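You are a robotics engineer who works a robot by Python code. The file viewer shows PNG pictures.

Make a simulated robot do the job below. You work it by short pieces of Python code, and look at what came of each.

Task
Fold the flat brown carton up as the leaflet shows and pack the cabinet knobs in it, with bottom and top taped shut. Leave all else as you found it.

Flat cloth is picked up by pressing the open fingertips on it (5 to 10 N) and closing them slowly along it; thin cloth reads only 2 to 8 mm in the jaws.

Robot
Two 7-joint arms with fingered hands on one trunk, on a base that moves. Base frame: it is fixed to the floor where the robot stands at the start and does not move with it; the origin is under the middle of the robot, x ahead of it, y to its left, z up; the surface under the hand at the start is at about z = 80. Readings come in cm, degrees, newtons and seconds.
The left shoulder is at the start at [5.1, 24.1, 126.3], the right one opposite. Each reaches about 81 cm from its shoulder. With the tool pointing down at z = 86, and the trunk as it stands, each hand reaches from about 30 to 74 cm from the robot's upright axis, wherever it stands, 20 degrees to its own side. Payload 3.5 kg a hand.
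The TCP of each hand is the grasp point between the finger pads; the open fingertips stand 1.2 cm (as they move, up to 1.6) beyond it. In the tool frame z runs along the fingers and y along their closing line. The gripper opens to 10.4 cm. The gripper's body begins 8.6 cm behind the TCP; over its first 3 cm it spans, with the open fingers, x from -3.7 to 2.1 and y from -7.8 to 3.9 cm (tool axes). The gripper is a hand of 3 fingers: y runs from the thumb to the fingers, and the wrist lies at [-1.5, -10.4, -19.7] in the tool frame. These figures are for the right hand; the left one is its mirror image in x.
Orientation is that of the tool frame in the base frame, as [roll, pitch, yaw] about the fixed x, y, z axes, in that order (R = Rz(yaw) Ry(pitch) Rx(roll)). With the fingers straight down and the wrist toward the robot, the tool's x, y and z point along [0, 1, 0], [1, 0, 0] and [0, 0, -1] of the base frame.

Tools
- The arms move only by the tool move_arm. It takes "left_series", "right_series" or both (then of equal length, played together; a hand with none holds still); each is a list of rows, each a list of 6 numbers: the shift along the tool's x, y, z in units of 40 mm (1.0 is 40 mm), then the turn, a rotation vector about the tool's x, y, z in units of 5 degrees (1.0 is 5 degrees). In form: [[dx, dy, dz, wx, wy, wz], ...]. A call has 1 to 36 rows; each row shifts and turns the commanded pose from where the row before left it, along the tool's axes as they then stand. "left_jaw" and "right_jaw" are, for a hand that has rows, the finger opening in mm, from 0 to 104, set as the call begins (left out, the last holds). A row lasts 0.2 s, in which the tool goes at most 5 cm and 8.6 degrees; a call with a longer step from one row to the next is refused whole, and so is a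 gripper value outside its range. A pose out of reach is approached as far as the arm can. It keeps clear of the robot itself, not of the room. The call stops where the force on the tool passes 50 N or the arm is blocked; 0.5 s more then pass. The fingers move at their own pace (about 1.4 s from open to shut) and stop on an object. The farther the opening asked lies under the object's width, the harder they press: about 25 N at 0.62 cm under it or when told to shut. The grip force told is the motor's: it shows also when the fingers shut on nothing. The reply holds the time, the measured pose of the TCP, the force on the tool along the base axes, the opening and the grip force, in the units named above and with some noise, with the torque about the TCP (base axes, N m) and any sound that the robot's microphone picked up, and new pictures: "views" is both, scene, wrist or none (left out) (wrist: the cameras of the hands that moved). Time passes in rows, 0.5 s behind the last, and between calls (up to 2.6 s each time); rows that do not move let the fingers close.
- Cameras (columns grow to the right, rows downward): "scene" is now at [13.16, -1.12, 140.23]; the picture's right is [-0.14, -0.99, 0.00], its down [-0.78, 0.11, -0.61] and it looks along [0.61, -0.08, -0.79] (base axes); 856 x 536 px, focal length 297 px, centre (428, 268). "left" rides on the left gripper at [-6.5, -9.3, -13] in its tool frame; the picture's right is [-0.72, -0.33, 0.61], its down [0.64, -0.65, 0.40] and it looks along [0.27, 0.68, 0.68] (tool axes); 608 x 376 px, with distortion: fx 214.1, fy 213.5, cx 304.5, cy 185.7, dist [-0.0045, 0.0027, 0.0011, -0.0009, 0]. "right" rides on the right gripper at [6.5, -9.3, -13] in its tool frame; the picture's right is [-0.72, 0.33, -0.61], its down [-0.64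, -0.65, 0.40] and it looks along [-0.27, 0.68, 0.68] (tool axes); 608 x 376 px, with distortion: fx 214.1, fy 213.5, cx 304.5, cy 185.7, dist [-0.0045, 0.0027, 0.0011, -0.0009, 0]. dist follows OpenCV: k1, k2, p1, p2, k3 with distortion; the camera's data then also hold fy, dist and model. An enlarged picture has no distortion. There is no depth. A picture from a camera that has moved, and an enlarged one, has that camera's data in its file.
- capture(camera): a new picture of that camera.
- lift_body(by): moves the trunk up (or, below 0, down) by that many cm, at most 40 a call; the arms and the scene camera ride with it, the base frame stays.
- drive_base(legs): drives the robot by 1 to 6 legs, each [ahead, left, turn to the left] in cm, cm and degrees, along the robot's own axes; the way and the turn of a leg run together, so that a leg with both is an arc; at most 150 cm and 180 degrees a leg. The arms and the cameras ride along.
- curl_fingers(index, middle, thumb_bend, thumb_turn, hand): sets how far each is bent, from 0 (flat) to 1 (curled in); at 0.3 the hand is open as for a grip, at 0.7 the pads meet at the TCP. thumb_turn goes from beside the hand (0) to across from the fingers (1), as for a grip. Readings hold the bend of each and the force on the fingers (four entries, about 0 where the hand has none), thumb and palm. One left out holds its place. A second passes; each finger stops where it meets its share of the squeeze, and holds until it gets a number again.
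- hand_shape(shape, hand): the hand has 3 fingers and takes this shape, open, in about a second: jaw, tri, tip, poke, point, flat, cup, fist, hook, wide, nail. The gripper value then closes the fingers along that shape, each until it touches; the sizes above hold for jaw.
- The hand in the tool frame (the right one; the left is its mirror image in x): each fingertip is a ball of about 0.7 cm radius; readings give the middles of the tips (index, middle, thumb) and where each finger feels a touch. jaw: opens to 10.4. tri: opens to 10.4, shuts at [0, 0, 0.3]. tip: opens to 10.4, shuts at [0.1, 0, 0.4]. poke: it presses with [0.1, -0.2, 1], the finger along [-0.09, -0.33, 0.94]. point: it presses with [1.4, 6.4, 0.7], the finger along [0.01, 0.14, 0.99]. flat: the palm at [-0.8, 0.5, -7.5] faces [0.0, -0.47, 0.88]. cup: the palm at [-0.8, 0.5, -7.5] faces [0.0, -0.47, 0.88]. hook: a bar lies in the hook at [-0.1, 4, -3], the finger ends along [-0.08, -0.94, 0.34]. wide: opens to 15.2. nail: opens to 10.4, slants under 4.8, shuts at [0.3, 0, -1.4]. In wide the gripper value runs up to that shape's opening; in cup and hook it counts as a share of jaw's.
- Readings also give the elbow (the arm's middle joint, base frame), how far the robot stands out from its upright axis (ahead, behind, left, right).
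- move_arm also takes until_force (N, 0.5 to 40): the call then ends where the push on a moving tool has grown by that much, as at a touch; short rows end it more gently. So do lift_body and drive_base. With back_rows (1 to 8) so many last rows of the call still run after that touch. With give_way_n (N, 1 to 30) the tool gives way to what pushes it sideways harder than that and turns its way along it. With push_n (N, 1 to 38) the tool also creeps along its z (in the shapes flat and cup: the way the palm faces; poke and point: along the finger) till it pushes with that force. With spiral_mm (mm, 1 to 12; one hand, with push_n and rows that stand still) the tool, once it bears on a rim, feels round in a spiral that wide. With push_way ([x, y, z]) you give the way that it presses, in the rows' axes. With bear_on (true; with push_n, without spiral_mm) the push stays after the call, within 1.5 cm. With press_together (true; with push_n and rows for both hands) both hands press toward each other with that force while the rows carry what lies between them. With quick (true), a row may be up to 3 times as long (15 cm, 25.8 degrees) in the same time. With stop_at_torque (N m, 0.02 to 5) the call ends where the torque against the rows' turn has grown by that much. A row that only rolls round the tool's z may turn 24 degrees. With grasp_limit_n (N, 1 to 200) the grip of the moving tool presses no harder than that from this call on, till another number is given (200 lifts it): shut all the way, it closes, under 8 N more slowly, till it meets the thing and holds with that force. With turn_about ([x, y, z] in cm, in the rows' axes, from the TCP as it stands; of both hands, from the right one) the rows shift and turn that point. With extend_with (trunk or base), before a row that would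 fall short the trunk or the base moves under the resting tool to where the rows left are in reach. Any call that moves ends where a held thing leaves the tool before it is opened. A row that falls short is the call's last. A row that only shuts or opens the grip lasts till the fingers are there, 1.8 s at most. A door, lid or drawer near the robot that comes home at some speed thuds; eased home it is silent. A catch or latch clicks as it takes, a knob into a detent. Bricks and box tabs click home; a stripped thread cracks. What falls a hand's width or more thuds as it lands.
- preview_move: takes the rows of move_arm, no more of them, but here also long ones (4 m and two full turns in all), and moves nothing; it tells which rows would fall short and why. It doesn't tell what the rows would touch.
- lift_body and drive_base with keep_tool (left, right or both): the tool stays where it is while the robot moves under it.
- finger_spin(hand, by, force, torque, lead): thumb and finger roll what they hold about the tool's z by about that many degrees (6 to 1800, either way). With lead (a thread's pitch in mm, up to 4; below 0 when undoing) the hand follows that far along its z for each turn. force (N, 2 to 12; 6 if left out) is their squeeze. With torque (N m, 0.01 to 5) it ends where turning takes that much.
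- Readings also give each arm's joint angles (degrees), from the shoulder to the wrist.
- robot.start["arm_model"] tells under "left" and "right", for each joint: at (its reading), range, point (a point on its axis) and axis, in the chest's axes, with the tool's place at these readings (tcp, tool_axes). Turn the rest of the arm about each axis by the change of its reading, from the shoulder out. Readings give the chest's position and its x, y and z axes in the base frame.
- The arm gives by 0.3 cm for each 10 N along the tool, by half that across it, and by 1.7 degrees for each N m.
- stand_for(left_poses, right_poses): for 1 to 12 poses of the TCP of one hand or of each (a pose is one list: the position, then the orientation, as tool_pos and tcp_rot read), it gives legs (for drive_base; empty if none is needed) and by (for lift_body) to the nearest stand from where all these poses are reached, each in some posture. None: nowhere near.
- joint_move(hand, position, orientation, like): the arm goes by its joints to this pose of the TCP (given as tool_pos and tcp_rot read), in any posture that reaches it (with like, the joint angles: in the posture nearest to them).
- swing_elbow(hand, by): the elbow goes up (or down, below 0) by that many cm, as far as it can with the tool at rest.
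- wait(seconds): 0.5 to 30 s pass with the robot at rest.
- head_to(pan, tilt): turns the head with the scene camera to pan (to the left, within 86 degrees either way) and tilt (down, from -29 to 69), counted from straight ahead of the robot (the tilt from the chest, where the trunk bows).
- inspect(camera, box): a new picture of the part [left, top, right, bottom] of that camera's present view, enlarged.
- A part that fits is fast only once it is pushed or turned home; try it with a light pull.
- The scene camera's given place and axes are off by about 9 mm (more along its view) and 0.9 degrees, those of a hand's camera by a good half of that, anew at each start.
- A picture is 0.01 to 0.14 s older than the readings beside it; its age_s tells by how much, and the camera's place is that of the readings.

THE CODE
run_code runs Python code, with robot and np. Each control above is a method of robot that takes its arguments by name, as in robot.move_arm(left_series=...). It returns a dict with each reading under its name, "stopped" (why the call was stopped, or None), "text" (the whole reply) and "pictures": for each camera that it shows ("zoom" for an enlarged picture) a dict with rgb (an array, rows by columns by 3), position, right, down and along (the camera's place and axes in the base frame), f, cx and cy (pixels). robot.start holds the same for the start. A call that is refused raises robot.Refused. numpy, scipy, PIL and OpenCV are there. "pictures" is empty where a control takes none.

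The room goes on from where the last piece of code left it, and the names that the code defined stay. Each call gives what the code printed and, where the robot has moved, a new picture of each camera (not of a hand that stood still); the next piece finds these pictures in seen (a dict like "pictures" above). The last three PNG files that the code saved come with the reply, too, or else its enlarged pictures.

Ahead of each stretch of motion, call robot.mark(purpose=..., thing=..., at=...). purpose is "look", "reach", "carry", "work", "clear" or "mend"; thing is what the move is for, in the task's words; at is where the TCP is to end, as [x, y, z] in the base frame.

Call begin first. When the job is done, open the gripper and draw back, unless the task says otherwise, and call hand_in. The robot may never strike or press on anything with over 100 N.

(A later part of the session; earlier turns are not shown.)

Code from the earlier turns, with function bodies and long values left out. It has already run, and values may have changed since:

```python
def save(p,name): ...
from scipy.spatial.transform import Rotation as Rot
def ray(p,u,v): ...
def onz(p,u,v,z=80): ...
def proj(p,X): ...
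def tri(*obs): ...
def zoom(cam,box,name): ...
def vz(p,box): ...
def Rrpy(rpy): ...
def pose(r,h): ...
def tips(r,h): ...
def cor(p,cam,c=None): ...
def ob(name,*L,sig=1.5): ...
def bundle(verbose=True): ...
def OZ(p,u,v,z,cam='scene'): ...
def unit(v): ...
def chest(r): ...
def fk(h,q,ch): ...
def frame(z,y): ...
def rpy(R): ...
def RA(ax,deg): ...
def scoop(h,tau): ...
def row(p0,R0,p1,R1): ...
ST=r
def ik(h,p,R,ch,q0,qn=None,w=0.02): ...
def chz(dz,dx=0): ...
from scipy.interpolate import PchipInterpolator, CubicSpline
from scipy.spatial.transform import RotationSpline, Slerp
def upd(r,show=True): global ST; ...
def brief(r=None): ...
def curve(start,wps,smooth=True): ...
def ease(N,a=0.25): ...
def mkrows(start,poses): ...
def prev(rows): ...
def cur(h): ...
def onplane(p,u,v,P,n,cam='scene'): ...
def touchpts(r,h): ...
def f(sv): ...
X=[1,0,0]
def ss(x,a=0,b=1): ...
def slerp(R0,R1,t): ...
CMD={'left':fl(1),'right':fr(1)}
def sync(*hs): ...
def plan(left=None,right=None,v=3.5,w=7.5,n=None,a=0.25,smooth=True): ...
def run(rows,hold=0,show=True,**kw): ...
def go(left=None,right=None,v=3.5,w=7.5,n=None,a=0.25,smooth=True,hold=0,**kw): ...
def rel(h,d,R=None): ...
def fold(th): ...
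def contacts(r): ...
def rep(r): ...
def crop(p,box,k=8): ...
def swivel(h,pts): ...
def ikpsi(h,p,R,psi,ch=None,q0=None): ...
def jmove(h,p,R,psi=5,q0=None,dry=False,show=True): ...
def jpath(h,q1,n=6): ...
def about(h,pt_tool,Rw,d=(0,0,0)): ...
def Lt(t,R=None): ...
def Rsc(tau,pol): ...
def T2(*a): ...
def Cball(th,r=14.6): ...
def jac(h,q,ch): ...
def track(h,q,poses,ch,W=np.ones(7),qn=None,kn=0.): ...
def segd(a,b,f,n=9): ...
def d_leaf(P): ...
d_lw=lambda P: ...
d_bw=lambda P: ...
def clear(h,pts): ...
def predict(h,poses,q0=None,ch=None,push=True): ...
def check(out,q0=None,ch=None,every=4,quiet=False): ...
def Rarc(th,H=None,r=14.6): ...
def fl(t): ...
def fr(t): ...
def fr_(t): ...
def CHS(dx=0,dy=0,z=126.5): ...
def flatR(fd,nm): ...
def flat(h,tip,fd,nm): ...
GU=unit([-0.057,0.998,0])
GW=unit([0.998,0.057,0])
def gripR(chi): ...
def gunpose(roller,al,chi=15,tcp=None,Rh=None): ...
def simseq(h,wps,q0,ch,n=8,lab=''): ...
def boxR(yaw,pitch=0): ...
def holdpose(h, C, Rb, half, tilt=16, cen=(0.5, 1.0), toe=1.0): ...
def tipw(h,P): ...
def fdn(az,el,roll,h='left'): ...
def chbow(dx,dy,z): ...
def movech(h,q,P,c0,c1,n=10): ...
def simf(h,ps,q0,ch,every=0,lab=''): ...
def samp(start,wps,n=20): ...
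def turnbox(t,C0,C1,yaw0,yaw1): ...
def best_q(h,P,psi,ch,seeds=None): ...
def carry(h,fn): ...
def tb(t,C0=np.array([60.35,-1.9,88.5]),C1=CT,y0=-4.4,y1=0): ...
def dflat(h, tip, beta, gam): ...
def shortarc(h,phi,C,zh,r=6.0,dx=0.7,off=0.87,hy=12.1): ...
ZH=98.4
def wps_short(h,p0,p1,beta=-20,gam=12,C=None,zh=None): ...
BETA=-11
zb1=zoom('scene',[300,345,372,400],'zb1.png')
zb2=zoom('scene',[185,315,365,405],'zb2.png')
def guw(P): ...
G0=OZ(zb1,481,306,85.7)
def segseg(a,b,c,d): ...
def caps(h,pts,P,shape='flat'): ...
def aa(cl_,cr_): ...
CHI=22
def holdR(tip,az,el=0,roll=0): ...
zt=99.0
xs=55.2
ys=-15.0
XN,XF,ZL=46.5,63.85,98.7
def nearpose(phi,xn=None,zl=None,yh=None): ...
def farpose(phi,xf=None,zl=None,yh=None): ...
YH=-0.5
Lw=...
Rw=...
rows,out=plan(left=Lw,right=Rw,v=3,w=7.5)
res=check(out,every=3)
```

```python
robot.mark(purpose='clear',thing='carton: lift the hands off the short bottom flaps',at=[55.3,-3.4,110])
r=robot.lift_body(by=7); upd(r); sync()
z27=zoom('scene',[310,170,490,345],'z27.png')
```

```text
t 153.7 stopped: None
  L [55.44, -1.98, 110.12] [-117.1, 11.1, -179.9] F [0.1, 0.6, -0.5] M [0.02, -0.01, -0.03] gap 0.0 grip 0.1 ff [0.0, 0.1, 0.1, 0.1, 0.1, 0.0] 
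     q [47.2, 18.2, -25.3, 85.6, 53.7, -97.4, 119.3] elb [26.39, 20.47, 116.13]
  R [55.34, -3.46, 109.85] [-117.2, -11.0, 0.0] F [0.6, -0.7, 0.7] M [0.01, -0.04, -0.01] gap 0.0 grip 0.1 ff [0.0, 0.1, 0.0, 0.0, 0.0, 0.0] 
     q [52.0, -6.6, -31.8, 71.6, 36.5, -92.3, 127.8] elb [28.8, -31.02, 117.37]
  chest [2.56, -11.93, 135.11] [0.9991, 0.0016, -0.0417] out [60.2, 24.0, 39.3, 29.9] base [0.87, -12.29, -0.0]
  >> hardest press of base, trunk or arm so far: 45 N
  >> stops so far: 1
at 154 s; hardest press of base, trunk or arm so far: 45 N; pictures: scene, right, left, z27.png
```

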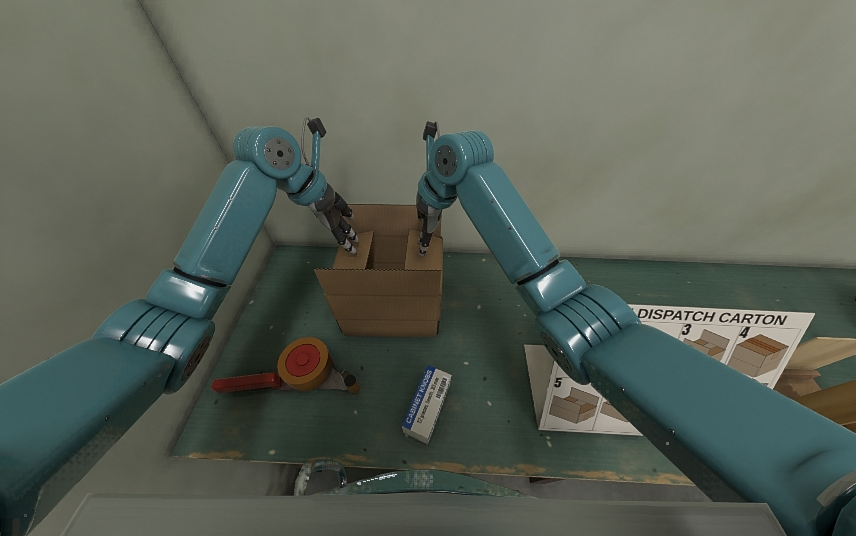

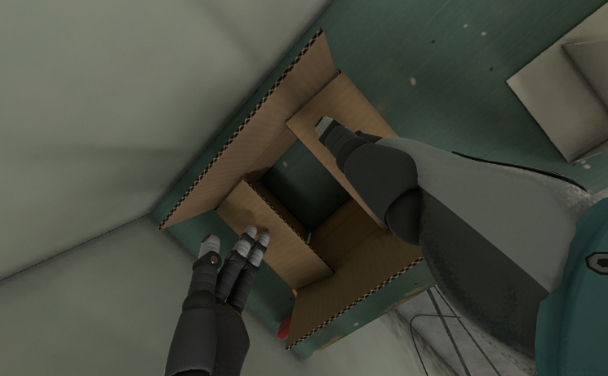

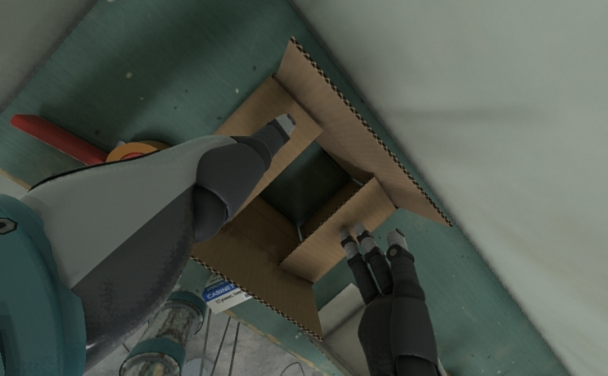

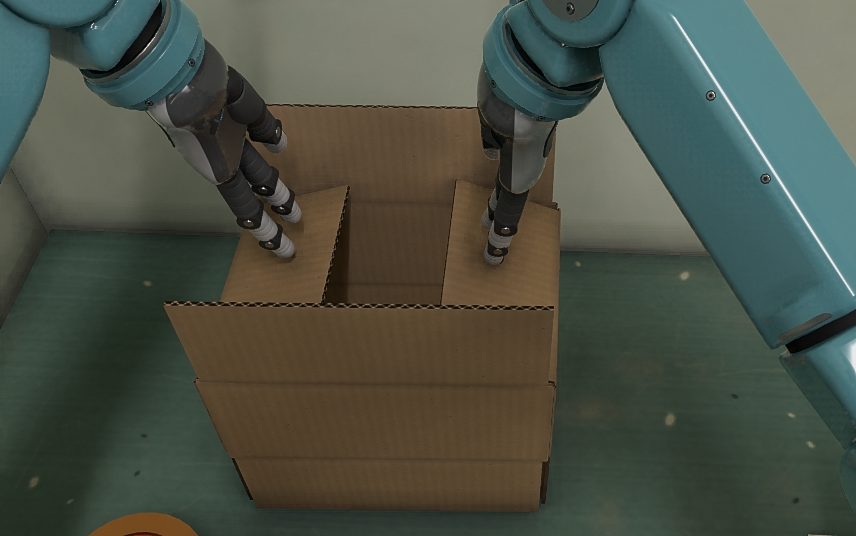

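```python
zs=zoom('scene',[325,195,455,285],'zs.png')
zl_=zoom('left',[230,20,480,350],'zl_.png')
zr_=zoom('right',[140,10,440,360],'zr_.png')
```

```text
at 154 s; hardest press of base, trunk or arm so far: 45 N; pictures: zs.png, zl_.png, zr_.png
```

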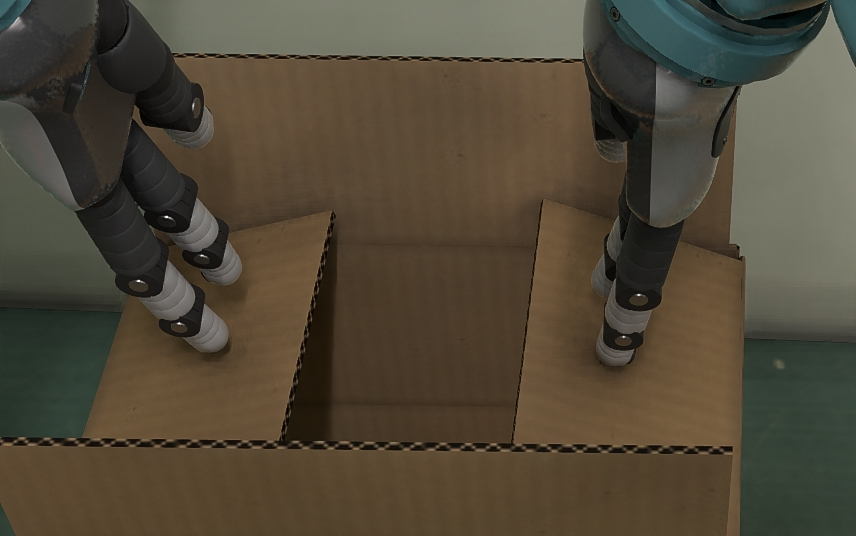

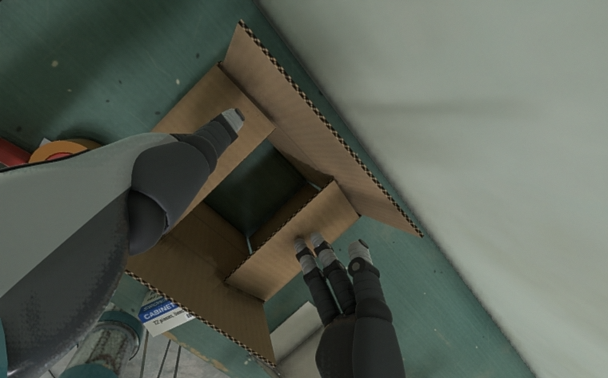

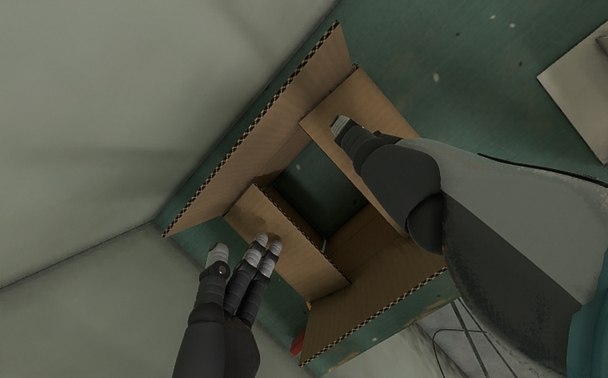

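```python
s='scene'
print('Lflap far corner',T2((zs,s,333,211),(zr_,'right',253,184),(zl_,'left',274,126)))
print('Rflap far corner',T2((zs,s,543,200),(zr_,'right',300,123),(zl_,'left',333,181)))
print('Rflap far hinge',T2((zs,s,742,260),(zr_,'right',358,68),(zl_,'left',360,215)))
print('Lflap far hinge',T2((zr_,'right',222,217),(zl_,'left',218,64)))
print('far top L',T2((zr_,'right',163,236),(zl_,'left',240,20)))
print('far top R',T2((zr_,'right',337,22),(zl_,'left',423,236)))
print('near top R',T2((zs,s,732,452),(zr_,'right',447,267),(zl_,'left',276,368)))
print('near top L',T2((z27,s,165,303),(zr_,'right',300,366)))
print('Lflap near corner',onplane(zr_,351,283,[47,0,0],X,'right'),'Rflap near corner',onplane(zl_,225,282,[47,0,0],X,'left'))
for nm,(u,v,z) in dict(botL=(256,507,80),botR=(538,511,80),c2L=(196,379,98.7),c2R=(555,384,98.7)).items(): print(nm,np.round(OZ(z27,u,v,z),2))
print('far crease',OZ(zs,440,245,98.7))
print(tips(ST,'left')[1],tips(ST,'right')[1])
```

```text
Lflap far corner (array([ 62.72,   1.13, 101.17]), [0.14, 0.08, 0.18])
Rflap far corner (array([ 63.32,  -7.36, 101.47]), [0.15, 0.2, 0.13])
Rflap far hinge (array([ 63.4 , -15.27,  98.26]), [0.06, 0.07, 0.08])
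Lflap far hinge (array([63.13,  9.05, 98.52]), [0.03, 0.03])
far top L (array([ 64.75,   8.68, 107.05]), [0.03, 0.03])
far top R (array([ 64.99, -14.85, 107.06]), [0.08, 0.08])
near top R (array([ 46.62, -11.99, 108.38]), [2.43, 2.98, 1.01])
near top L (array([ 45.89,   8.98, 107.41]), [0.12, 0.12])
Lflap near corner [ 47.     0.84 102.09] Rflap near corner [ 47.    -6.89 101.53]
botL [46.21  9.38 80.  ]
botR [ 46.33 -14.17  80.  ]
c2L [46.39  9.59 98.7 ]
c2R [ 46.54 -14.71  98.7 ]
far crease [63.58 -2.9  98.7 ]
[ 56.01   4.67 101.58] [ 55.86 -10.08 101.14]
at 154 s; hardest press of base, trunk or arm so far: 45 N; pictures: none, as the robot has not moved
```

```python
BC=np.array([55.1,-2.8])
def wps_short2(h,p0,p1,C=None,zh=None):
    return [dflat(h,shortarc(h,ph,BC if C is None else C,ZH if zh is None else zh,r=np.interp(ph,[70,120],[5.3,5.8])),BETA,np.interp(ph,[110,165],[1,-4])) for ph in np.linspace(p0,p1,int(abs(p1-p0)/12)+2)]
rows,out=plan(left=wps_short2('left',85,167),right=wps_short2('right',85,167),v=1.0,w=4,a=0.1); print(len(rows['left'])); res=check(out,quiet=True)
print('aa',min(aa(caps('left',a[3],P),caps('right',b[3],Q)) for a,b,P,Q in zip(res['left'],res['right'],out['left'],out['right'])))
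robot.mark(purpose='work',thing='carton: crease the short bottom flaps so they stay level',at=[float(x) for x in out['right'][-1][0]])
r=run(rows,until_force=7)
for h in ('left','right'): print(h,np.round(tips(ST,h),2).tolist())
z28=zoom('scene',[310,170,490,345],'z28.png')
```

```text
12
left min clearance {'lwall': 11.9, 'leaf': 43.2, 'bwall': 21.1, 'bench': 27.3} max err 0.0 0.0
right min clearance {'lwall': 47.3, 'leaf': 10.1, 'bwall': 20.0, 'bench': 30.9} max err 0.0 0.0
arm-arm 12.8
aa (np.float64(7.086865550455235), 'hand', 'hand')
t 158.4 stopped: None
  L [55.03, -0.34, 101.12] [-122.0, 11.1, 179.0] F [0.9, -3.2, 2.6] M [-0.04, -0.03, -0.06] gap 0.0 grip 0.0 ff [0.0, 2.9, 0.0, 0.0, 0.0, 0.0] 
     q [41.3, 18.8, -28.6, 79.7, 48.2, -88.6, 112.8] elb [24.53, 20.64, 113.72]
  R [55.4, -5.39, 101.07] [-122.1, -11.1, 0.7] F [-0.3, 2.7, 0.9] M [0.21, -0.02, -0.02] gap 0.0 grip 0.0 ff [0.0, 2.8, 0.1, 0.0, 0.1, 0.1] 
     q [52.0, 0.7, -47.6, 65.0, 44.0, -78.7, 129.7] elb [28.64, -34.27, 116.98]
  chest [2.41, -11.96, 135.01] [0.9991, 0.0016, -0.0413] out [60.1, 24.0, 39.7, 30.6] base [0.87, -12.29, -0.0]
  >> left_touch: [-, [1.31, 10.94, -2.56], -]
  >> right_touch: [-, [-1.5, 11.18, -2.07], -]
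  >> left joints allow a turn about the tool's z of: [80.0, -50.0]
  >> right joints allow a turn about the tool's z of: [40.0, -150.0]
  >> hardest press of base, trunk or arm so far: 45 N
  >> stops so far: 1
left [[57.55, 6.38, 94.62], [55.58, 6.89, 93.09], [59.7, 6.54, 99.75]]
right [[57.9, -12.53, 94.58], [55.92, -12.49, 93.09], [59.97, -12.29, 99.61]]
at 159 s; hardest press of base, trunk or arm so far: 45 N; pictures: scene, right, left, z28.png
```

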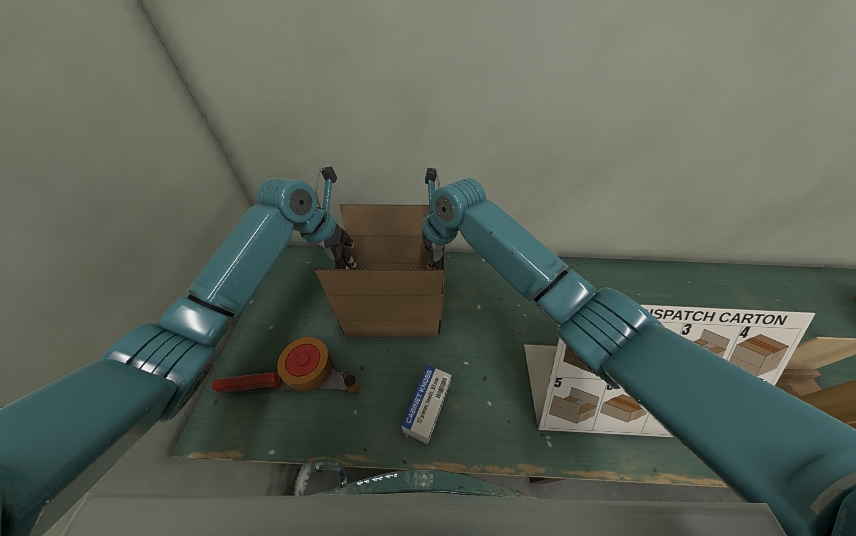

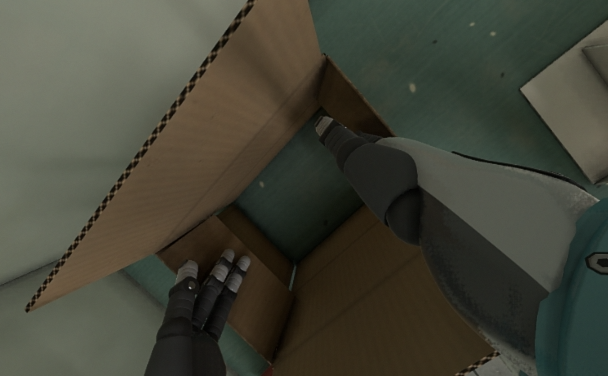

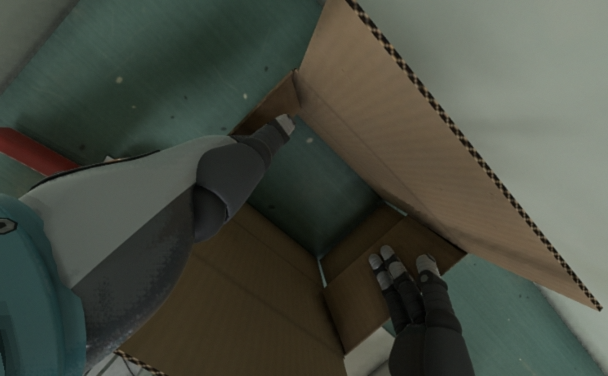

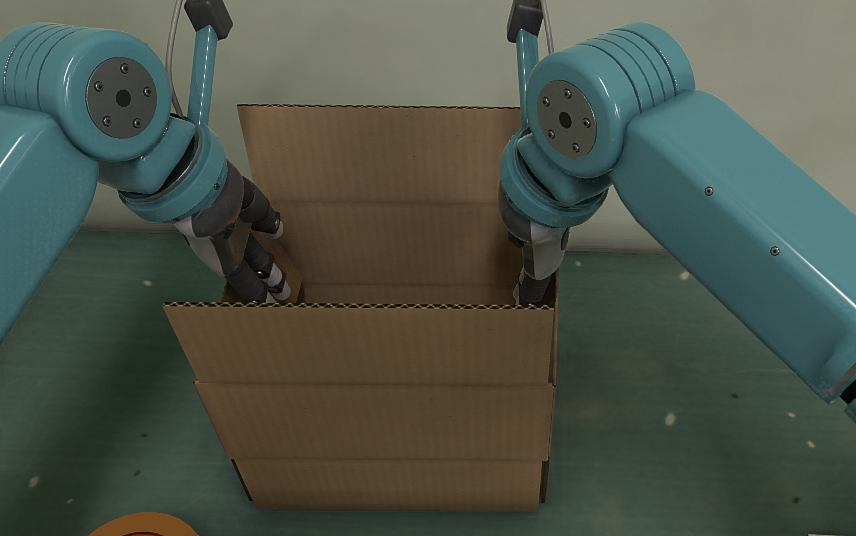

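```python
XN,XF=46.6,63.7
Lw=wps_short2('left',140,110)[:2]+[dflat('left',[56,3.6,100.5],-13,1),dflat('left',[60,2.5,108.8],-22,1),dflat('left',[66,0.5,109.3],-27,1),dflat('left',[68.0,0,107],-25,1),dflat('left',[67.7,0,104.6],-23,1)]
Rw=wps_short2('right',140,110)[:2]+[flat('right',[55.5,-9,101],*fdn(6,72,82,'right')),flat('right',[52,-6.5,108.6],*fdn(22,50,48,'right')),flat('right',[46.5,-3.2,109.3],*fdn(32,33,18,'right')),flat('right',[44.3,-1.3,107.2],*fdn(32,24,4,'right')),holdR([44.8,YH,104.7],32,20)]
rows,out=plan(left=Lw,right=Rw,v=3,w=7.5); print(len(rows['left'])); res=check(out,every=4)
print('aa',min(aa(caps('left',a[3],P),caps('right',b[3],Q)) for a,b,P,Q in zip(res['left'],res['right'],out['left'],out['right'])))
for P,Q in list(zip(out['left'],out['right']))[::2]: print('L',np.round(tipw('left',P),1),'| R',np.round(tipw('right',Q),1))
simf('left',[farpose(x) for x in np.linspace(-9,90,16)],res['left'][-1][0],chest(ST),0)
for psi in (None,30,15):
    q0=res['right'][-1][0] if psi is None else ikpsi('right',*Rw[-1],psi,None,res['right'][-1][0])[0]
    print(psi,np.round(q0),np.round(fk('right',q0,chest(ST))[2][3],1))
    simf('right',[nearpose(x) for x in np.linspace(0,90,16)]+[holdR([57.4,0.5,99.7],18,0)],q0,chest(ST),0)
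o=prev(rows)
```

```text
25
l 3 [ 55.3  -2.1 102.8] [ 42  17 -28  80  49 -90 115] psi 32 elb [ 25.   19.8 114.1] wr [ 50.3   9.9 121. ] 
l 7 [ 55.2  -2.9 108.3] [ 45  17 -26  86  51 -94 119] psi 30 elb [ 25.9  19.9 115.1] wr [ 49.7   9.8 125.9] 
l 11 [ 56.1  -3.5 114.6] [ 50  17 -25  91  51 -97 122] psi 30 elb [ 27.5  19.8 117. ] wr [ 49.    9.3 131.5] 
l 15 [ 59.   -4.6 117.3] [ 54  15 -26  87  49 -94 120] psi 29 elb [ 29.   18.7 118.6] wr [ 50.3   8.2 133.5] 
l 19 [ 64.6  -6.4 116.7] [ 61  10 -30  69  47 -84 113] psi 30 elb [ 31.3  16.1 121.6] wr [ 55.1   6.3 132.4] 
l 23 [ 65.4  -6.6 113.1] [ 64  12 -38  60  54 -77 112] psi 38 elb [ 31.7  16.6 122.6] wr [ 56.8   6.2 129.3] 
l 24 [ 65.4  -6.6 112.9] [ 64  12 -39  60  55 -77 112] psi 39 elb [ 31.7  16.6 122.6] wr [ 56.8   6.2 129.2] 
left min clearance {'lwall': 12.1, 'leaf': 43.2, 'bwall': 14.5, 'bench': 27.2} max err 0.0 0.0
r 3 [ 54.9  -2.7 105.6] [ 61   4 -59  67  57 -74 134] psi 50 elb [ 31.  -35.4 120.4] wr [ 50.1 -15.2 123.5] 
r 7 [ 49.7  -2.7 110.7] [ 72  13 -73  84  68 -71 125] psi 68 elb [ 32.9 -40.  125.2] wr [ 46.3 -15.6 128.6] 
r 11 [ 44.   -3.8 112.5] [ 75  17 -77  98  68 -72 108] psi 73 elb [ 33.  -42.4 127. ] wr [ 41.7 -16.1 131.1] 
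r 15 [ 39.   -5.2 111.7] [ 79  20 -83 111  60 -73  94] psi 78 elb [ 33.  -43.5 128.3] wr [ 35.8 -15.8 131.1] 
r 19 [ 35.3  -5.9 107.6] [ 79  18 -94 122  41 -75  87] psi 84 elb [ 33.2 -42.5 127.9] wr [ 28.8 -14.9 127. ] 
r 23 [ 35.4  -5.1 101.6] [  74   12 -106  119   19  -77   89] psi 86 elb [ 32.8 -39.7 124.9] wr [ 25.2 -13.3 119.8] 
r 24 [ 35.5  -5.  101.2] [  74   12 -107  119   18  -76   89] psi 86 elb [ 32.7 -39.6 124.7] wr [ 25.2 -13.2 119.3] 
right min clearance {'lwall': 46.4, 'leaf': 9.8, 'bwall': 20.0, 'bench': 30.6} max err 0.0 0.0
arm-arm 13.2
aa (np.float64(5.092419139196625), 'hand', 'thumb')
L [55.8  7.  93. ] | R [ 55.8 -12.3  93.1]
L [55.8  5.7 93.8] | R [55.8 -9.9 95.2]
L [55.8  4.3 95.5] | R [55.9 -9.3 99.4]
L [55.9  3.9 98.3] | R [ 55.4  -8.9 102.2]
L [ 56.1   3.5 101.2] | R [ 54.8  -8.5 104.6]
L [ 57.    3.3 104.5] | R [ 53.7  -7.8 106.6]
L [ 58.4   2.9 107.5] | R [ 52.3  -6.8 108.3]
L [ 60.1   2.5 108.8] | R [ 50.7  -5.8 109.5]
L [ 63.    1.4 109.1] | R [ 48.7  -4.8 109.8]
L [ 66.1   0.5 109.3] | R [ 46.6  -3.3 109.3]
L [ 68.    0.  107.3] | R [ 44.7  -1.9 108. ]
L [ 67.8  -0.  105.4] | R [ 44.4  -0.8 105.8]
L [ 67.7   0.  104.6] | R [ 44.8  -0.5 104.7]
     l [ 59.5  -6.6 108.2] [ 58  14 -39  67  59 -86 119] psi 40 elb [ 30.1  17.8 120. ] wr [ 54.8   6.2 126. ] {} 
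None [  74.   12. -107.  119.   18.  -76.   89.] [ 32.7 -39.6 124.7]
     r [49.  -1.1 93. ] [  54    2 -101   77  -18  -63   98] psi 72 elb [ 27.6 -33.9 115.6] wr [ 31.9  -8.2 105.4] {} 
30 [ 28.   9. -65. 119.  -0. -85.  39.] [ 18.5 -38.  108.2]
     r [49.  -1.1 93. ] [ 39   2 -82  77 -28 -57  82] psi 48 elb [ 22.9 -34.1 111. ] wr [ 31.9  -8.2 105.4] {} 
15 [ 17.   3. -56. 119.  -6. -84.  26.] [ 13.6 -35.  106.1]
     r [49.  -1.1 93. ] [ 38   2 -81  77 -28 -56  81] psi 47 elb [ 22.6 -34.1 110.8] wr [ 31.9  -8.2 105.4] {} 
every row is in reach
left fingertips at the last pose, as now bent (base frame): [[69.3, -0.4, 106.7], [67.6, 0.1, 104.8], [70.2, 0.1, 112.0]]
right fingertips at the last pose, as now bent (base frame): [[42.7, 0.7, 105.1], [44.8, -0.4, 105.0], [37.5, 1.0, 106.7]]
at 160 s; hardest press of base, trunk or arm so far: 45 N; pictures: scene
```

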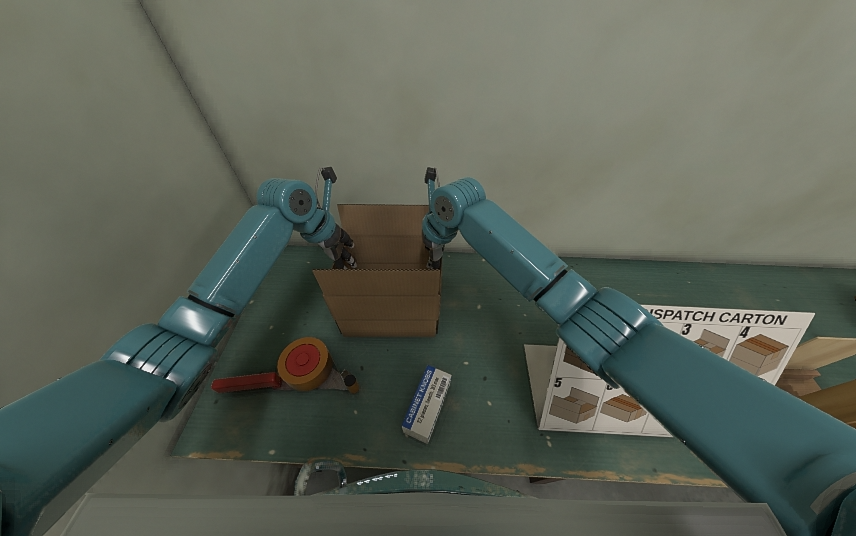

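```python
def curve2(Ls,Rs,wr=0.45):
    # both hands share the knots
    A={'left':[CMD['left']]+Ls,'right':[CMD['right']]+Rs}; d=0
    for h in A:
        P=np.array([w[0] for w in A[h]]); Rs_=Rot.from_matrix([w[1] for w in A[h]])
        d=np.maximum(d,np.hypot(np.linalg.norm(np.diff(P,axis=0),axis=1),np.degrees((Rs_[:-1].inv()*Rs_[1:]).magnitude())*wr))
    t=np.concatenate([[0],np.cumsum(np.maximum(d,1e-3))]); t/=t[-1]; F={}
    for h in A:
        P=np.array([w[0] for w in A[h]]); fp=PchipInterpolator(t,P); sl=Slerp(t,Rot.from_matrix([w[1] for w in A[h]]))
        F[h]=(lambda fp,sl:(lambda s_:(np.array(fp(s_)),sl(np.clip(s_,0,1)).as_matrix())))(fp,sl)
    return F
def aa2(res,out,sl='flat',sr='flat'): 
    m=min(aa(caps('left',a[3],P,sl),caps('right',b[3],Q,sr)) for a,b,P,Q in zip(res['left'],res['right'],out['left'],out['right'])); return round(float(m[0]),1),m[1],m[2]
Ls=[wps_short2('left',x,x)[0] for x in (140,110)]+[dflat('left',[56,3.4,101],-13,1),dflat('left',[60,2.5,108.8],-22,1),dflat('left',[66,0.5,109.3],-27,1),dflat('left',[68.0,0,107],-25,1),dflat('left',[67.7,0,104.6],-23,1)]
Rs=[wps_short2('right',x,x)[0] for x in (140,110)]+[flat('right',[55.5,-9,101],*fdn(4,74,84,'right')),flat('right',[52,-6.5,108.6],*fdn(22,50,48,'right')),flat('right',[46.5,-3.2,109.3],*fdn(32,33,18,'right')),flat('right',[44.3,-1.3,107.2],*fdn(32,24,4,'right')),holdR([44.8,YH,104.7],32,20)]
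F=curve2(Ls,Rs); rows,out=plan(left=F['left'],right=F['right'],v=3,w=8); print(len(rows['left'])); res=check(out,quiet=True); print(aa2(res,out))
robot.mark(purpose='reach',thing='carton: the two long bottom flaps',at=[float(x) for x in out['right'][-1][0]])
r=run(rows)
dz=ST['right_elbow'][2]-109
if dz>4 and not r['stopped']:
    r=robot.swing_elbow(hand='right',by=-float(dz)); upd(r)
sync()
z29=zoom('scene',[310,170,490,345],'z29.png')
```

```text
24
left min clearance {'lwall': 12.2, 'leaf': 43.2, 'bwall': 14.5, 'bench': 27.2} max err 0.0 0.0
right min clearance {'lwall': 46.4, 'leaf': 9.9, 'bwall': 20.0, 'bench': 30.6} max err 0.0 0.0
arm-arm 12.8
(5.8, 'hand', 'thumb')
t 165.2 stopped: None
  L [65.51, -6.68, 113.09] [-116.7, 22.9, -179.6] F [-0.3, -0.3, 0.0] M [-0.02, -0.04, 0.01] gap 0.0 grip 0.1 ff [0.0, 0.0, 0.0, 0.0, 0.0, 0.0] 
     q [61.6, 8.6, -30.9, 60.3, 48.5, -80.2, 109.5] elb [31.12, 15.05, 121.47]
  R [35.55, -4.99, 101.23] [171.8, 0.1, 121.7] F [-0.5, 0.3, -1.3] M [-0.01, 0.02, 0.02] gap 0.0 grip 0.0 ff [0.0, 0.0, 0.1, 0.1, 0.1, 0.0] 
     q [57.2, 14.8, -91.6, 118.9, 12.3, -81.6, 71.4] elb [28.82, -40.99, 117.59]
  chest [2.45, -11.95, 134.97] [0.9991, 0.0016, -0.0417] out [70.6, 24.0, 34.2, 34.7] base [0.87, -12.29, -0.0]
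  >> left joints allow a turn about the tool's z of: [70.0, -30.0]
  >> right joints allow a turn about the tool's z of: [40.0, -70.0]
  >> hardest press of base, trunk or arm so far: 45 N
  >> stops so far: 1
t 166.5 stopped: None
  L [65.51, -6.68, 113.09] [-116.7, 22.9, -179.6] F [0.3, 0.1, -0.1] M [0.02, 0.0, -0.03] gap 0.0 grip 0.1 ff [0.0, 0.0, 0.1, 0.0, 0.0, 0.0] 
     q [61.5, 8.6, -30.9, 60.2, 48.4, -80.1, 109.5] elb [31.12, 15.05, 121.47]
  R [35.56, -4.92, 101.29] [171.8, 0.0, 121.7] F [0.6, 0.2, 0.0] M [-0.01, -0.01, -0.03] gap 0.0 grip 0.0 ff [0.0, 0.0, 0.0, 0.1, 0.0, 0.0] 
     q [31.7, 10.3, -68.7, 118.8, 1.4, -84.8, 44.3] elb [20.22, -38.7, 109.16]
  chest [2.45, -11.97, 135.04] [0.9991, 0.0016, -0.0415] out [70.6, 24.0, 34.2, 33.8] base [0.87, -12.29, -0.0]
  >> hardest press of base, trunk or arm so far: 45 N
  >> stops so far: 1
at 167 s; hardest press of base, trunk or arm so far: 45 N; pictures: scene, right, left, z29.png
```

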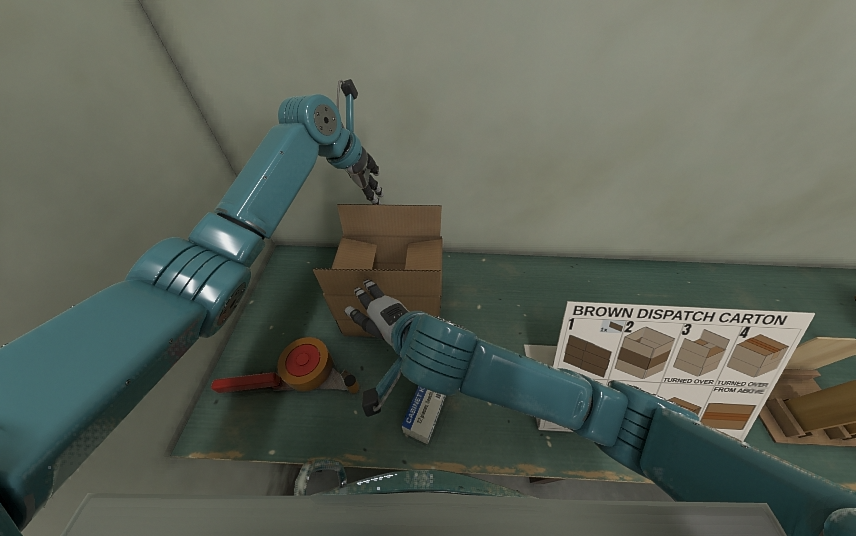

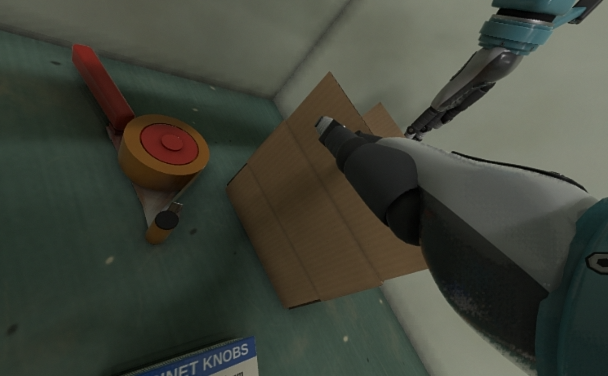

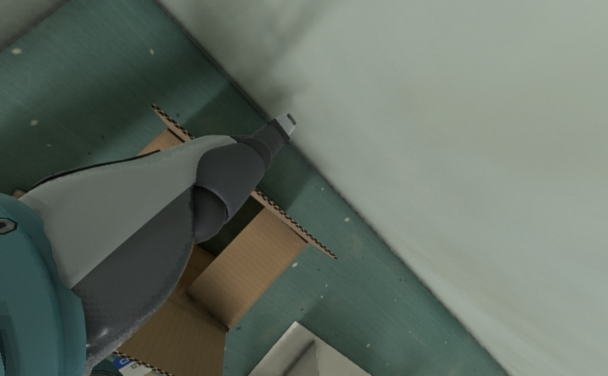

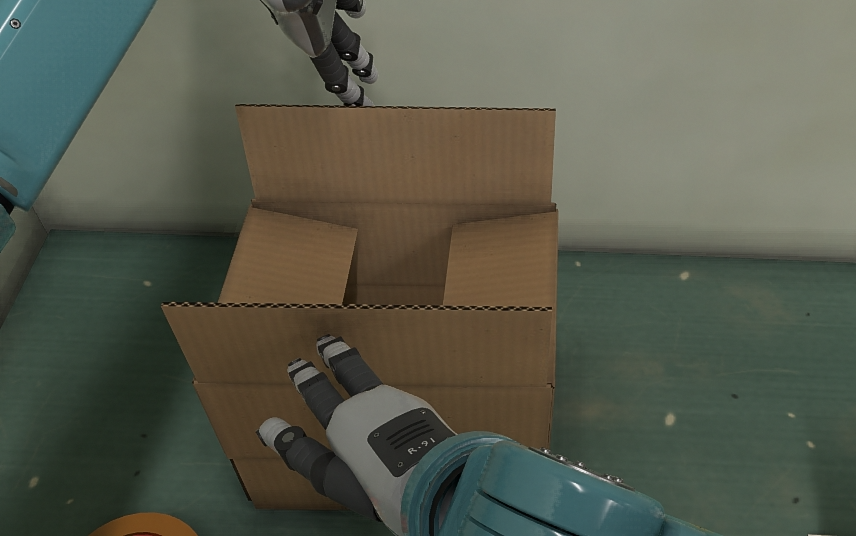

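```python
for nm,(u,v) in dict(Lc=(357,228),Lh=(253,207),Rc=(453,224),Rh=(556,210)).items(): print(nm,np.round(onplane(z29,u,v,[63.25,0,0],X),2))
for nm,(u,v,z) in dict(botL=(255,508,80),c2L=(194,381,98.7),c2R=(553,385,98.7),topL=(162,303,107.2),topR=(551,309,107.2),fcL=(253,201,98.7),fcR=(554,204,98.7),ftL=(236,104,107.1),ftR=(555,109,107.1)).items(): print(nm,np.round(OZ(z29,u,v,z),2))
print(tips(ST,'left')[1],tips(ST,'right')[1])
rows,out=plan(left=[farpose(x) for x in np.linspace(-9,60,8)],right=[nearpose(x) for x in np.linspace(0,60,8)],v=1.0,w=4,a=0.1)
for x in (-9,0,15,30,60,90): print(x,np.round(tipw('left',farpose(x)),1),np.round(tipw('right',nearpose(max(x,0))),1))
```

```text
Lc [63.25  1.1  96.  ]
Lh [63.25  9.14 98.2 ]
Rc [63.25 -6.77 96.69]
Rh [ 63.25 -15.04  98.51]
botL [46.1   9.45 80.  ]
c2L [46.21  9.69 98.7 ]
c2R [ 46.43 -14.57  98.7 ]
topL [ 46.13   9.39 107.2 ]
topR [ 46.23 -14.06 107.2 ]
fcL [63.43  9.07 98.7 ]
fcR [ 63.73 -14.87  98.7 ]
ftL [ 65.01   8.86 107.1 ]
ftR [ 65.13 -14.58 107.1 ]
[ 67.75  -0.21 104.69] [ 44.77  -0.5  104.77]
-9 [ 66.7   0.  104.3] [ 45.7  -0.5 104.6]
0 [ 65.5   0.  104.7] [ 45.7  -0.5 104.6]
15 [ 63.3   0.  104.6] [ 47.3  -0.5 104.7]
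30 [ 61.6   0.  104.1] [ 48.8  -0.5 104.3]
60 [ 59.8   0.  102. ] [ 51.6  -0.5 102.6]
90 [59.9  0.  99.6] [53.6 -0.5 99.6]
at 167 s; hardest press of base, trunk or arm so far: 45 N; pictures: none, as the robot has not moved
```

```python
XN,XF=46.45,63.75
ph=[(-9,0),(3,6),(15,16),(30,30),(45,45),(62,62)]
F=curve2([farpose(a) for a,b in ph],[nearpose(b) for a,b in ph]); rows,out=plan(left=F['left'],right=F['right'],v=1.0,w=4,a=0.1); print(len(rows['left'])); res=check(out,quiet=True); print(aa2(res,out))
robot.mark(purpose='work',thing='carton: fold the long bottom flaps',at=[float(x) for x in out['right'][-1][0]])
r=run(rows,until_force=14)
print(tips(ST,'left')[1],tips(ST,'right')[1])
z30=zoom('scene',[310,170,490,345],'z30.png')
```

```text
14
left min clearance {'lwall': 13.4, 'leaf': 43.0, 'bwall': 14.6, 'bench': 32.5} max err 0.0 0.0
right min clearance {'lwall': 44.0, 'leaf': 10.6, 'bwall': 41.7, 'bench': 23.3} max err 0.0 0.0
arm-arm 16.1
(6.1, 'fing', 'fing')
t 171.1 stopped: None
  L [58.82, -6.36, 110.47] [-118.0, 15.0, 179.8] F [4.6, 0.9, 2.9] M [0.33, -0.39, -0.23] gap 0.0 grip 0.1 ff [0.0, 5.5, 0.1, 0.0, 0.0, 0.0] 
     q [53.5, 13.2, -31.9, 76.5, 50.7, -90.2, 119.3] elb [29.13, 17.36, 118.01]
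  R [42.13, -3.49, 97.87] [163.1, 0.4, 114.6] F [-6.0, 0.0, 3.6] M [0.09, -0.59, 0.21] gap 0.0 grip 0.1 ff [0.0, 6.0, 0.1, 0.0, 0.1, 0.1] 
     q [30.2, 7.5, -68.3, 103.3, -11.4, -69.6, 51.1] elb [19.47, -37.25, 108.76]
  chest [2.34, -11.92, 134.92] [0.9992, 0.0016, -0.0406] out [63.7, 24.0, 36.6, 31.5] base [0.87, -12.29, -0.0]
  >> left_touch: [-, [1.93, 11.07, -1.41], -]
  >> right_touch: [-, [-1.15, 11.07, -1.87], -]
  >> left joints allow a turn about the tool's z of: [80.0, -50.0]
  >> right joints allow a turn about the tool's z of: [30.0, -180.0]
  >> hardest press of base, trunk or arm so far: 45 N
  >> stops so far: 1
[ 59.38  -0.18 102.01] [ 51.41  -0.46 103.35]
at 171 s; hardest press of base, trunk or arm so far: 45 N; pictures: scene, right, left, z30.png
```

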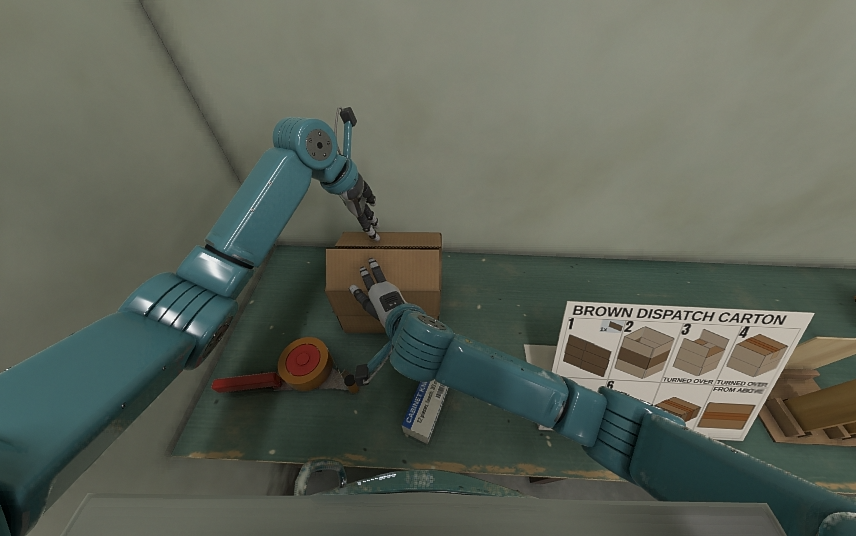

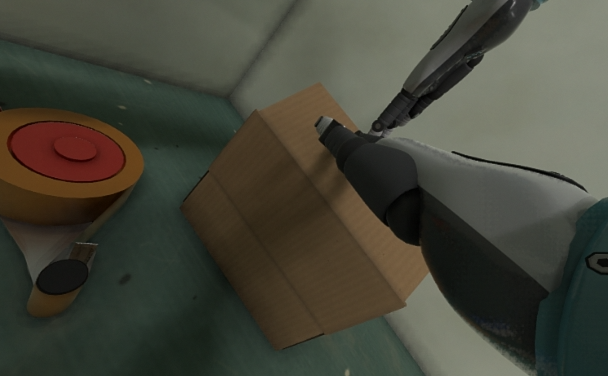

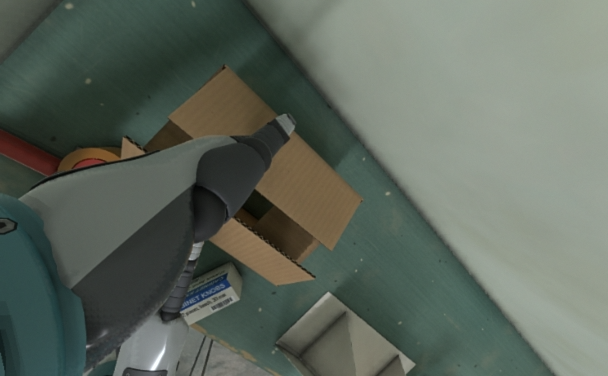

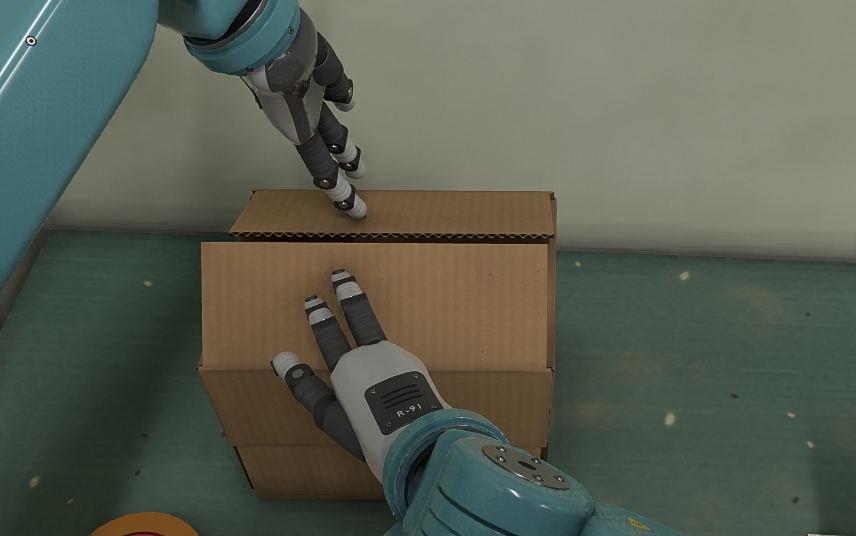

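```python
pp={}
for nm,(u,v,z) in dict(botL=(259,498,80),c2L=(198,368,98.7),c2R=(554,371,98.7),fcL=(254,190,98.9),fcR=(553,193,98.9)).items(): pp[nm]=OZ(z30,u,v,z); print(nm,np.round(pp[nm],2))
def flapang(pic,u,v,xh,zh,sg):
    o,d=ray(cor(pic,'scene'),u,v); best=None
    for ph in np.arange(-20,110,.5):
        E=np.array([xh+sg*8.55*np.sin(np.radians(ph)),zh+8.55*np.cos(np.radians(ph))]); t=(E[1]-o[2])/d[2]; er=abs(o[0]+t*d[0]-E[0])
        if best is None or er<best[0]: best=(er,ph,E,o[1]+t*d[1])
    return best
print(flapang(z30,202,242,pp['c2L'][0]+.15,98.7,1),flapang(z30,548,244,pp['c2R'][0]+.15,98.7,1))
print(flapang(z30,230,233,pp['fcL'][0]-.15,98.7,-1),flapang(z30,549,237,pp['fcR'][0]-.15,98.7,-1))
```

```text
botL [46.99  9.32 80.  ]
c2L [47.24  9.71 98.7 ]
c2R [ 47.55 -14.65  98.7 ]
fcL [64.47  9.19 98.9 ]
fcR [ 64.78 -14.79  98.9 ]
(np.float64(3.562714623228658e-05), np.float64(54.0), array([ 54.31, 103.73]), np.float64(9.793974452064518)) (np.float64(0.03876739283138875), np.float64(47.5), array([ 54.01, 104.48]), np.float64(-14.055418207632686))
(np.float64(0.04424269258193192), np.float64(65.0), array([ 56.57, 102.31]), np.float64(8.654100462771819)) (np.float64(0.03942603588267701), np.float64(66.0), array([ 56.82, 102.18]), np.float64(-14.2493004960895))
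at 171 s; hardest press of base, trunk or arm so far: 45 N; pictures: none, as the robot has not moved
```

```python
XN,XF=47.55,64.47
ph=[(72,58),(80,70),(86,82),(90,90)]
F=curve2([farpose(a) for a,b in ph],[nearpose(b) for a,b in ph]); rows,out=plan(left=F['left'],right=F['right'],v=0.8,w=3,a=0.15); print(len(rows['left'])); res=check(out,quiet=True); print(aa2(res,out))
print(np.round(tipw('left',out['left'][-1]),2),np.round(tipw('right',out['right'][-1]),2))
r=run(rows,until_force=12)
print(tips(ST,'left')[1],tips(ST,'right'))
z31=zoom('scene',[320,220,460,345],'z31.png')
```

```text
10
left min clearance {'lwall': 15.3, 'leaf': 42.9, 'bwall': 15.7, 'bench': 31.7} max err 0.0 0.0
right min clearance {'lwall': 42.7, 'leaf': 10.7, 'bwall': 40.2, 'bench': 22.6} max err 0.0 0.0
arm-arm 14.7
(4.4, 'fing', 'fing')
[60.67  0.   99.6 ] [54.55 -0.5  99.6 ]
t 174.1 stopped: None
  L [60.14, -6.67, 108.6] [-117.7, 10.0, -179.9] F [-1.7, -1.8, 4.3] M [0.18, 0.09, 0.04] gap 0.0 grip 0.1 ff [0.0, 4.5, 0.1, 0.1, 0.1, 0.0] 
     q [56.8, 9.9, -32.0, 64.3, 51.9, -89.1, 115.6] elb [30.06, 15.66, 119.7]
  R [45.35, -2.64, 94.45] [158.7, 0.3, 110.7] F [-1.4, -0.5, 5.2] M [0.1, -0.54, 0.05] gap 0.0 grip 0.1 ff [0.0, 5.5, 0.1, 0.0, 0.0, 0.1] 
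     q [28.4, 4.2, -67.5, 91.1, -21.1, -60.1, 58.0] elb [19.1, -35.73, 108.5]
  chest [2.29, -11.96, 134.92] [0.9992, 0.0016, -0.0402] out [64.8, 24.0, 34.9, 30.6] base [0.87, -12.29, -0.0]
  >> left_touch: [-, [1.62, 11.41, -1.9], -]
  >> right_touch: [-, [-1.09, 10.53, -1.32], -]
  >> left joints allow a turn about the tool's z of: [80.0, -30.0]
  >> right joints allow a turn about the tool's z of: [20.0, -70.0]
  >> hardest press of base, trunk or arm so far: 45 N
  >> stops so far: 1
[ 60.6    0.04 100.09] [[ 52.48   1.28 100.2 ]
 [ 54.34  -0.44 100.1 ]
 [ 47.21   2.5  100.83]]
at 174 s; hardest press of base, trunk or arm so far: 45 N; pictures: scene, right, left, z31.png
```

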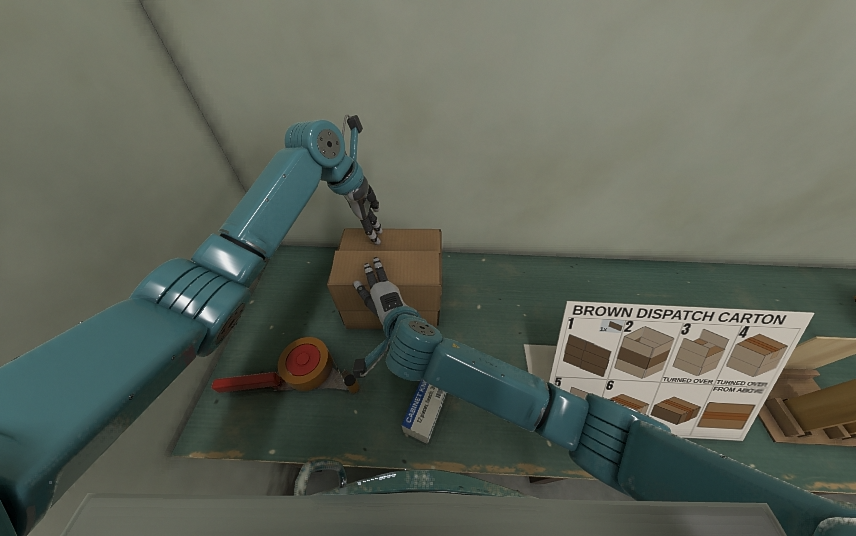

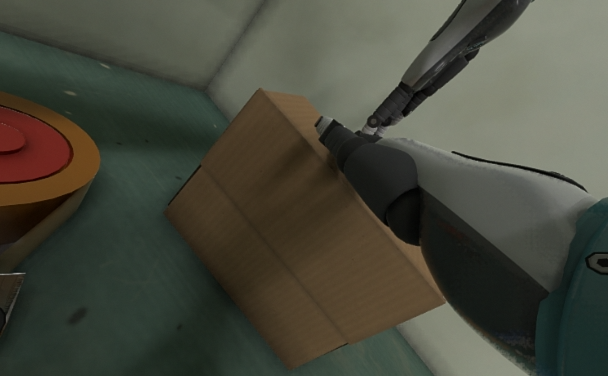

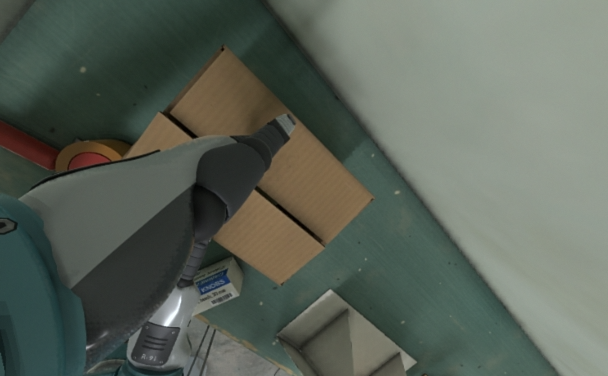

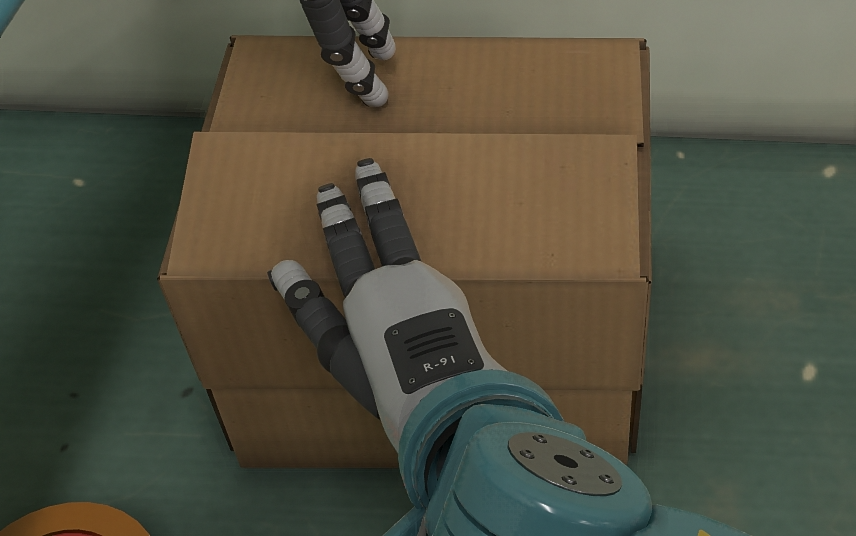

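```python
pp={}
for nm,(u,v,z) in dict(botL=(240,466,80),c1L=(206,389,88.5),c1R=(641,390,88.5),c2L=(160,277,98.7),c2R=(648,280,98.7),fcL=(233,37,98.9),fcR=(646,39,98.9)).items(): pp[nm]=OZ(z31,u,v,z); print(nm,np.round(pp[nm],2))
zl31=zoom('left',[110,20,400,310],'zl31.png')
print(T2((z31,s,637,135),(seen['left'],'left',326,249)),T2((z31,s,193,131),(seen['left'],'left',160,112)))
print(T2((z31,s,646,39),(seen['left'],'left',373,198)),T2((z31,s,233,37),(seen['left'],'left',223,47)),T2((z31,s,648,280),(seen['left'],'left',279,287)))
```

```text
botL [48.09  9.16 80.  ]
c1L [48.37  9.39 88.5 ]
c1R [ 48.84 -14.82  88.5 ]
c2L [48.66  9.46 98.7 ]
c2R [ 49.04 -14.74  98.7 ]
fcL [65.67  9.07 98.9 ]
fcR [ 66.15 -14.85  98.9 ]
(array([ 57.47, -14.19, 100.12]), [0.02, 0.02]) (array([ 57.09,   9.22, 100.2 ]), [0.05, 0.05])
(array([ 66.36, -14.68,  98.49]), [0.24, 0.24]) (array([65.73,  9.16, 98.86]), [0.07, 0.07]) (array([ 48.79, -14.54,  98.88]), [0.21, 0.21])
at 174 s; hardest press of base, trunk or arm so far: 45 N; pictures: zl31.png
```

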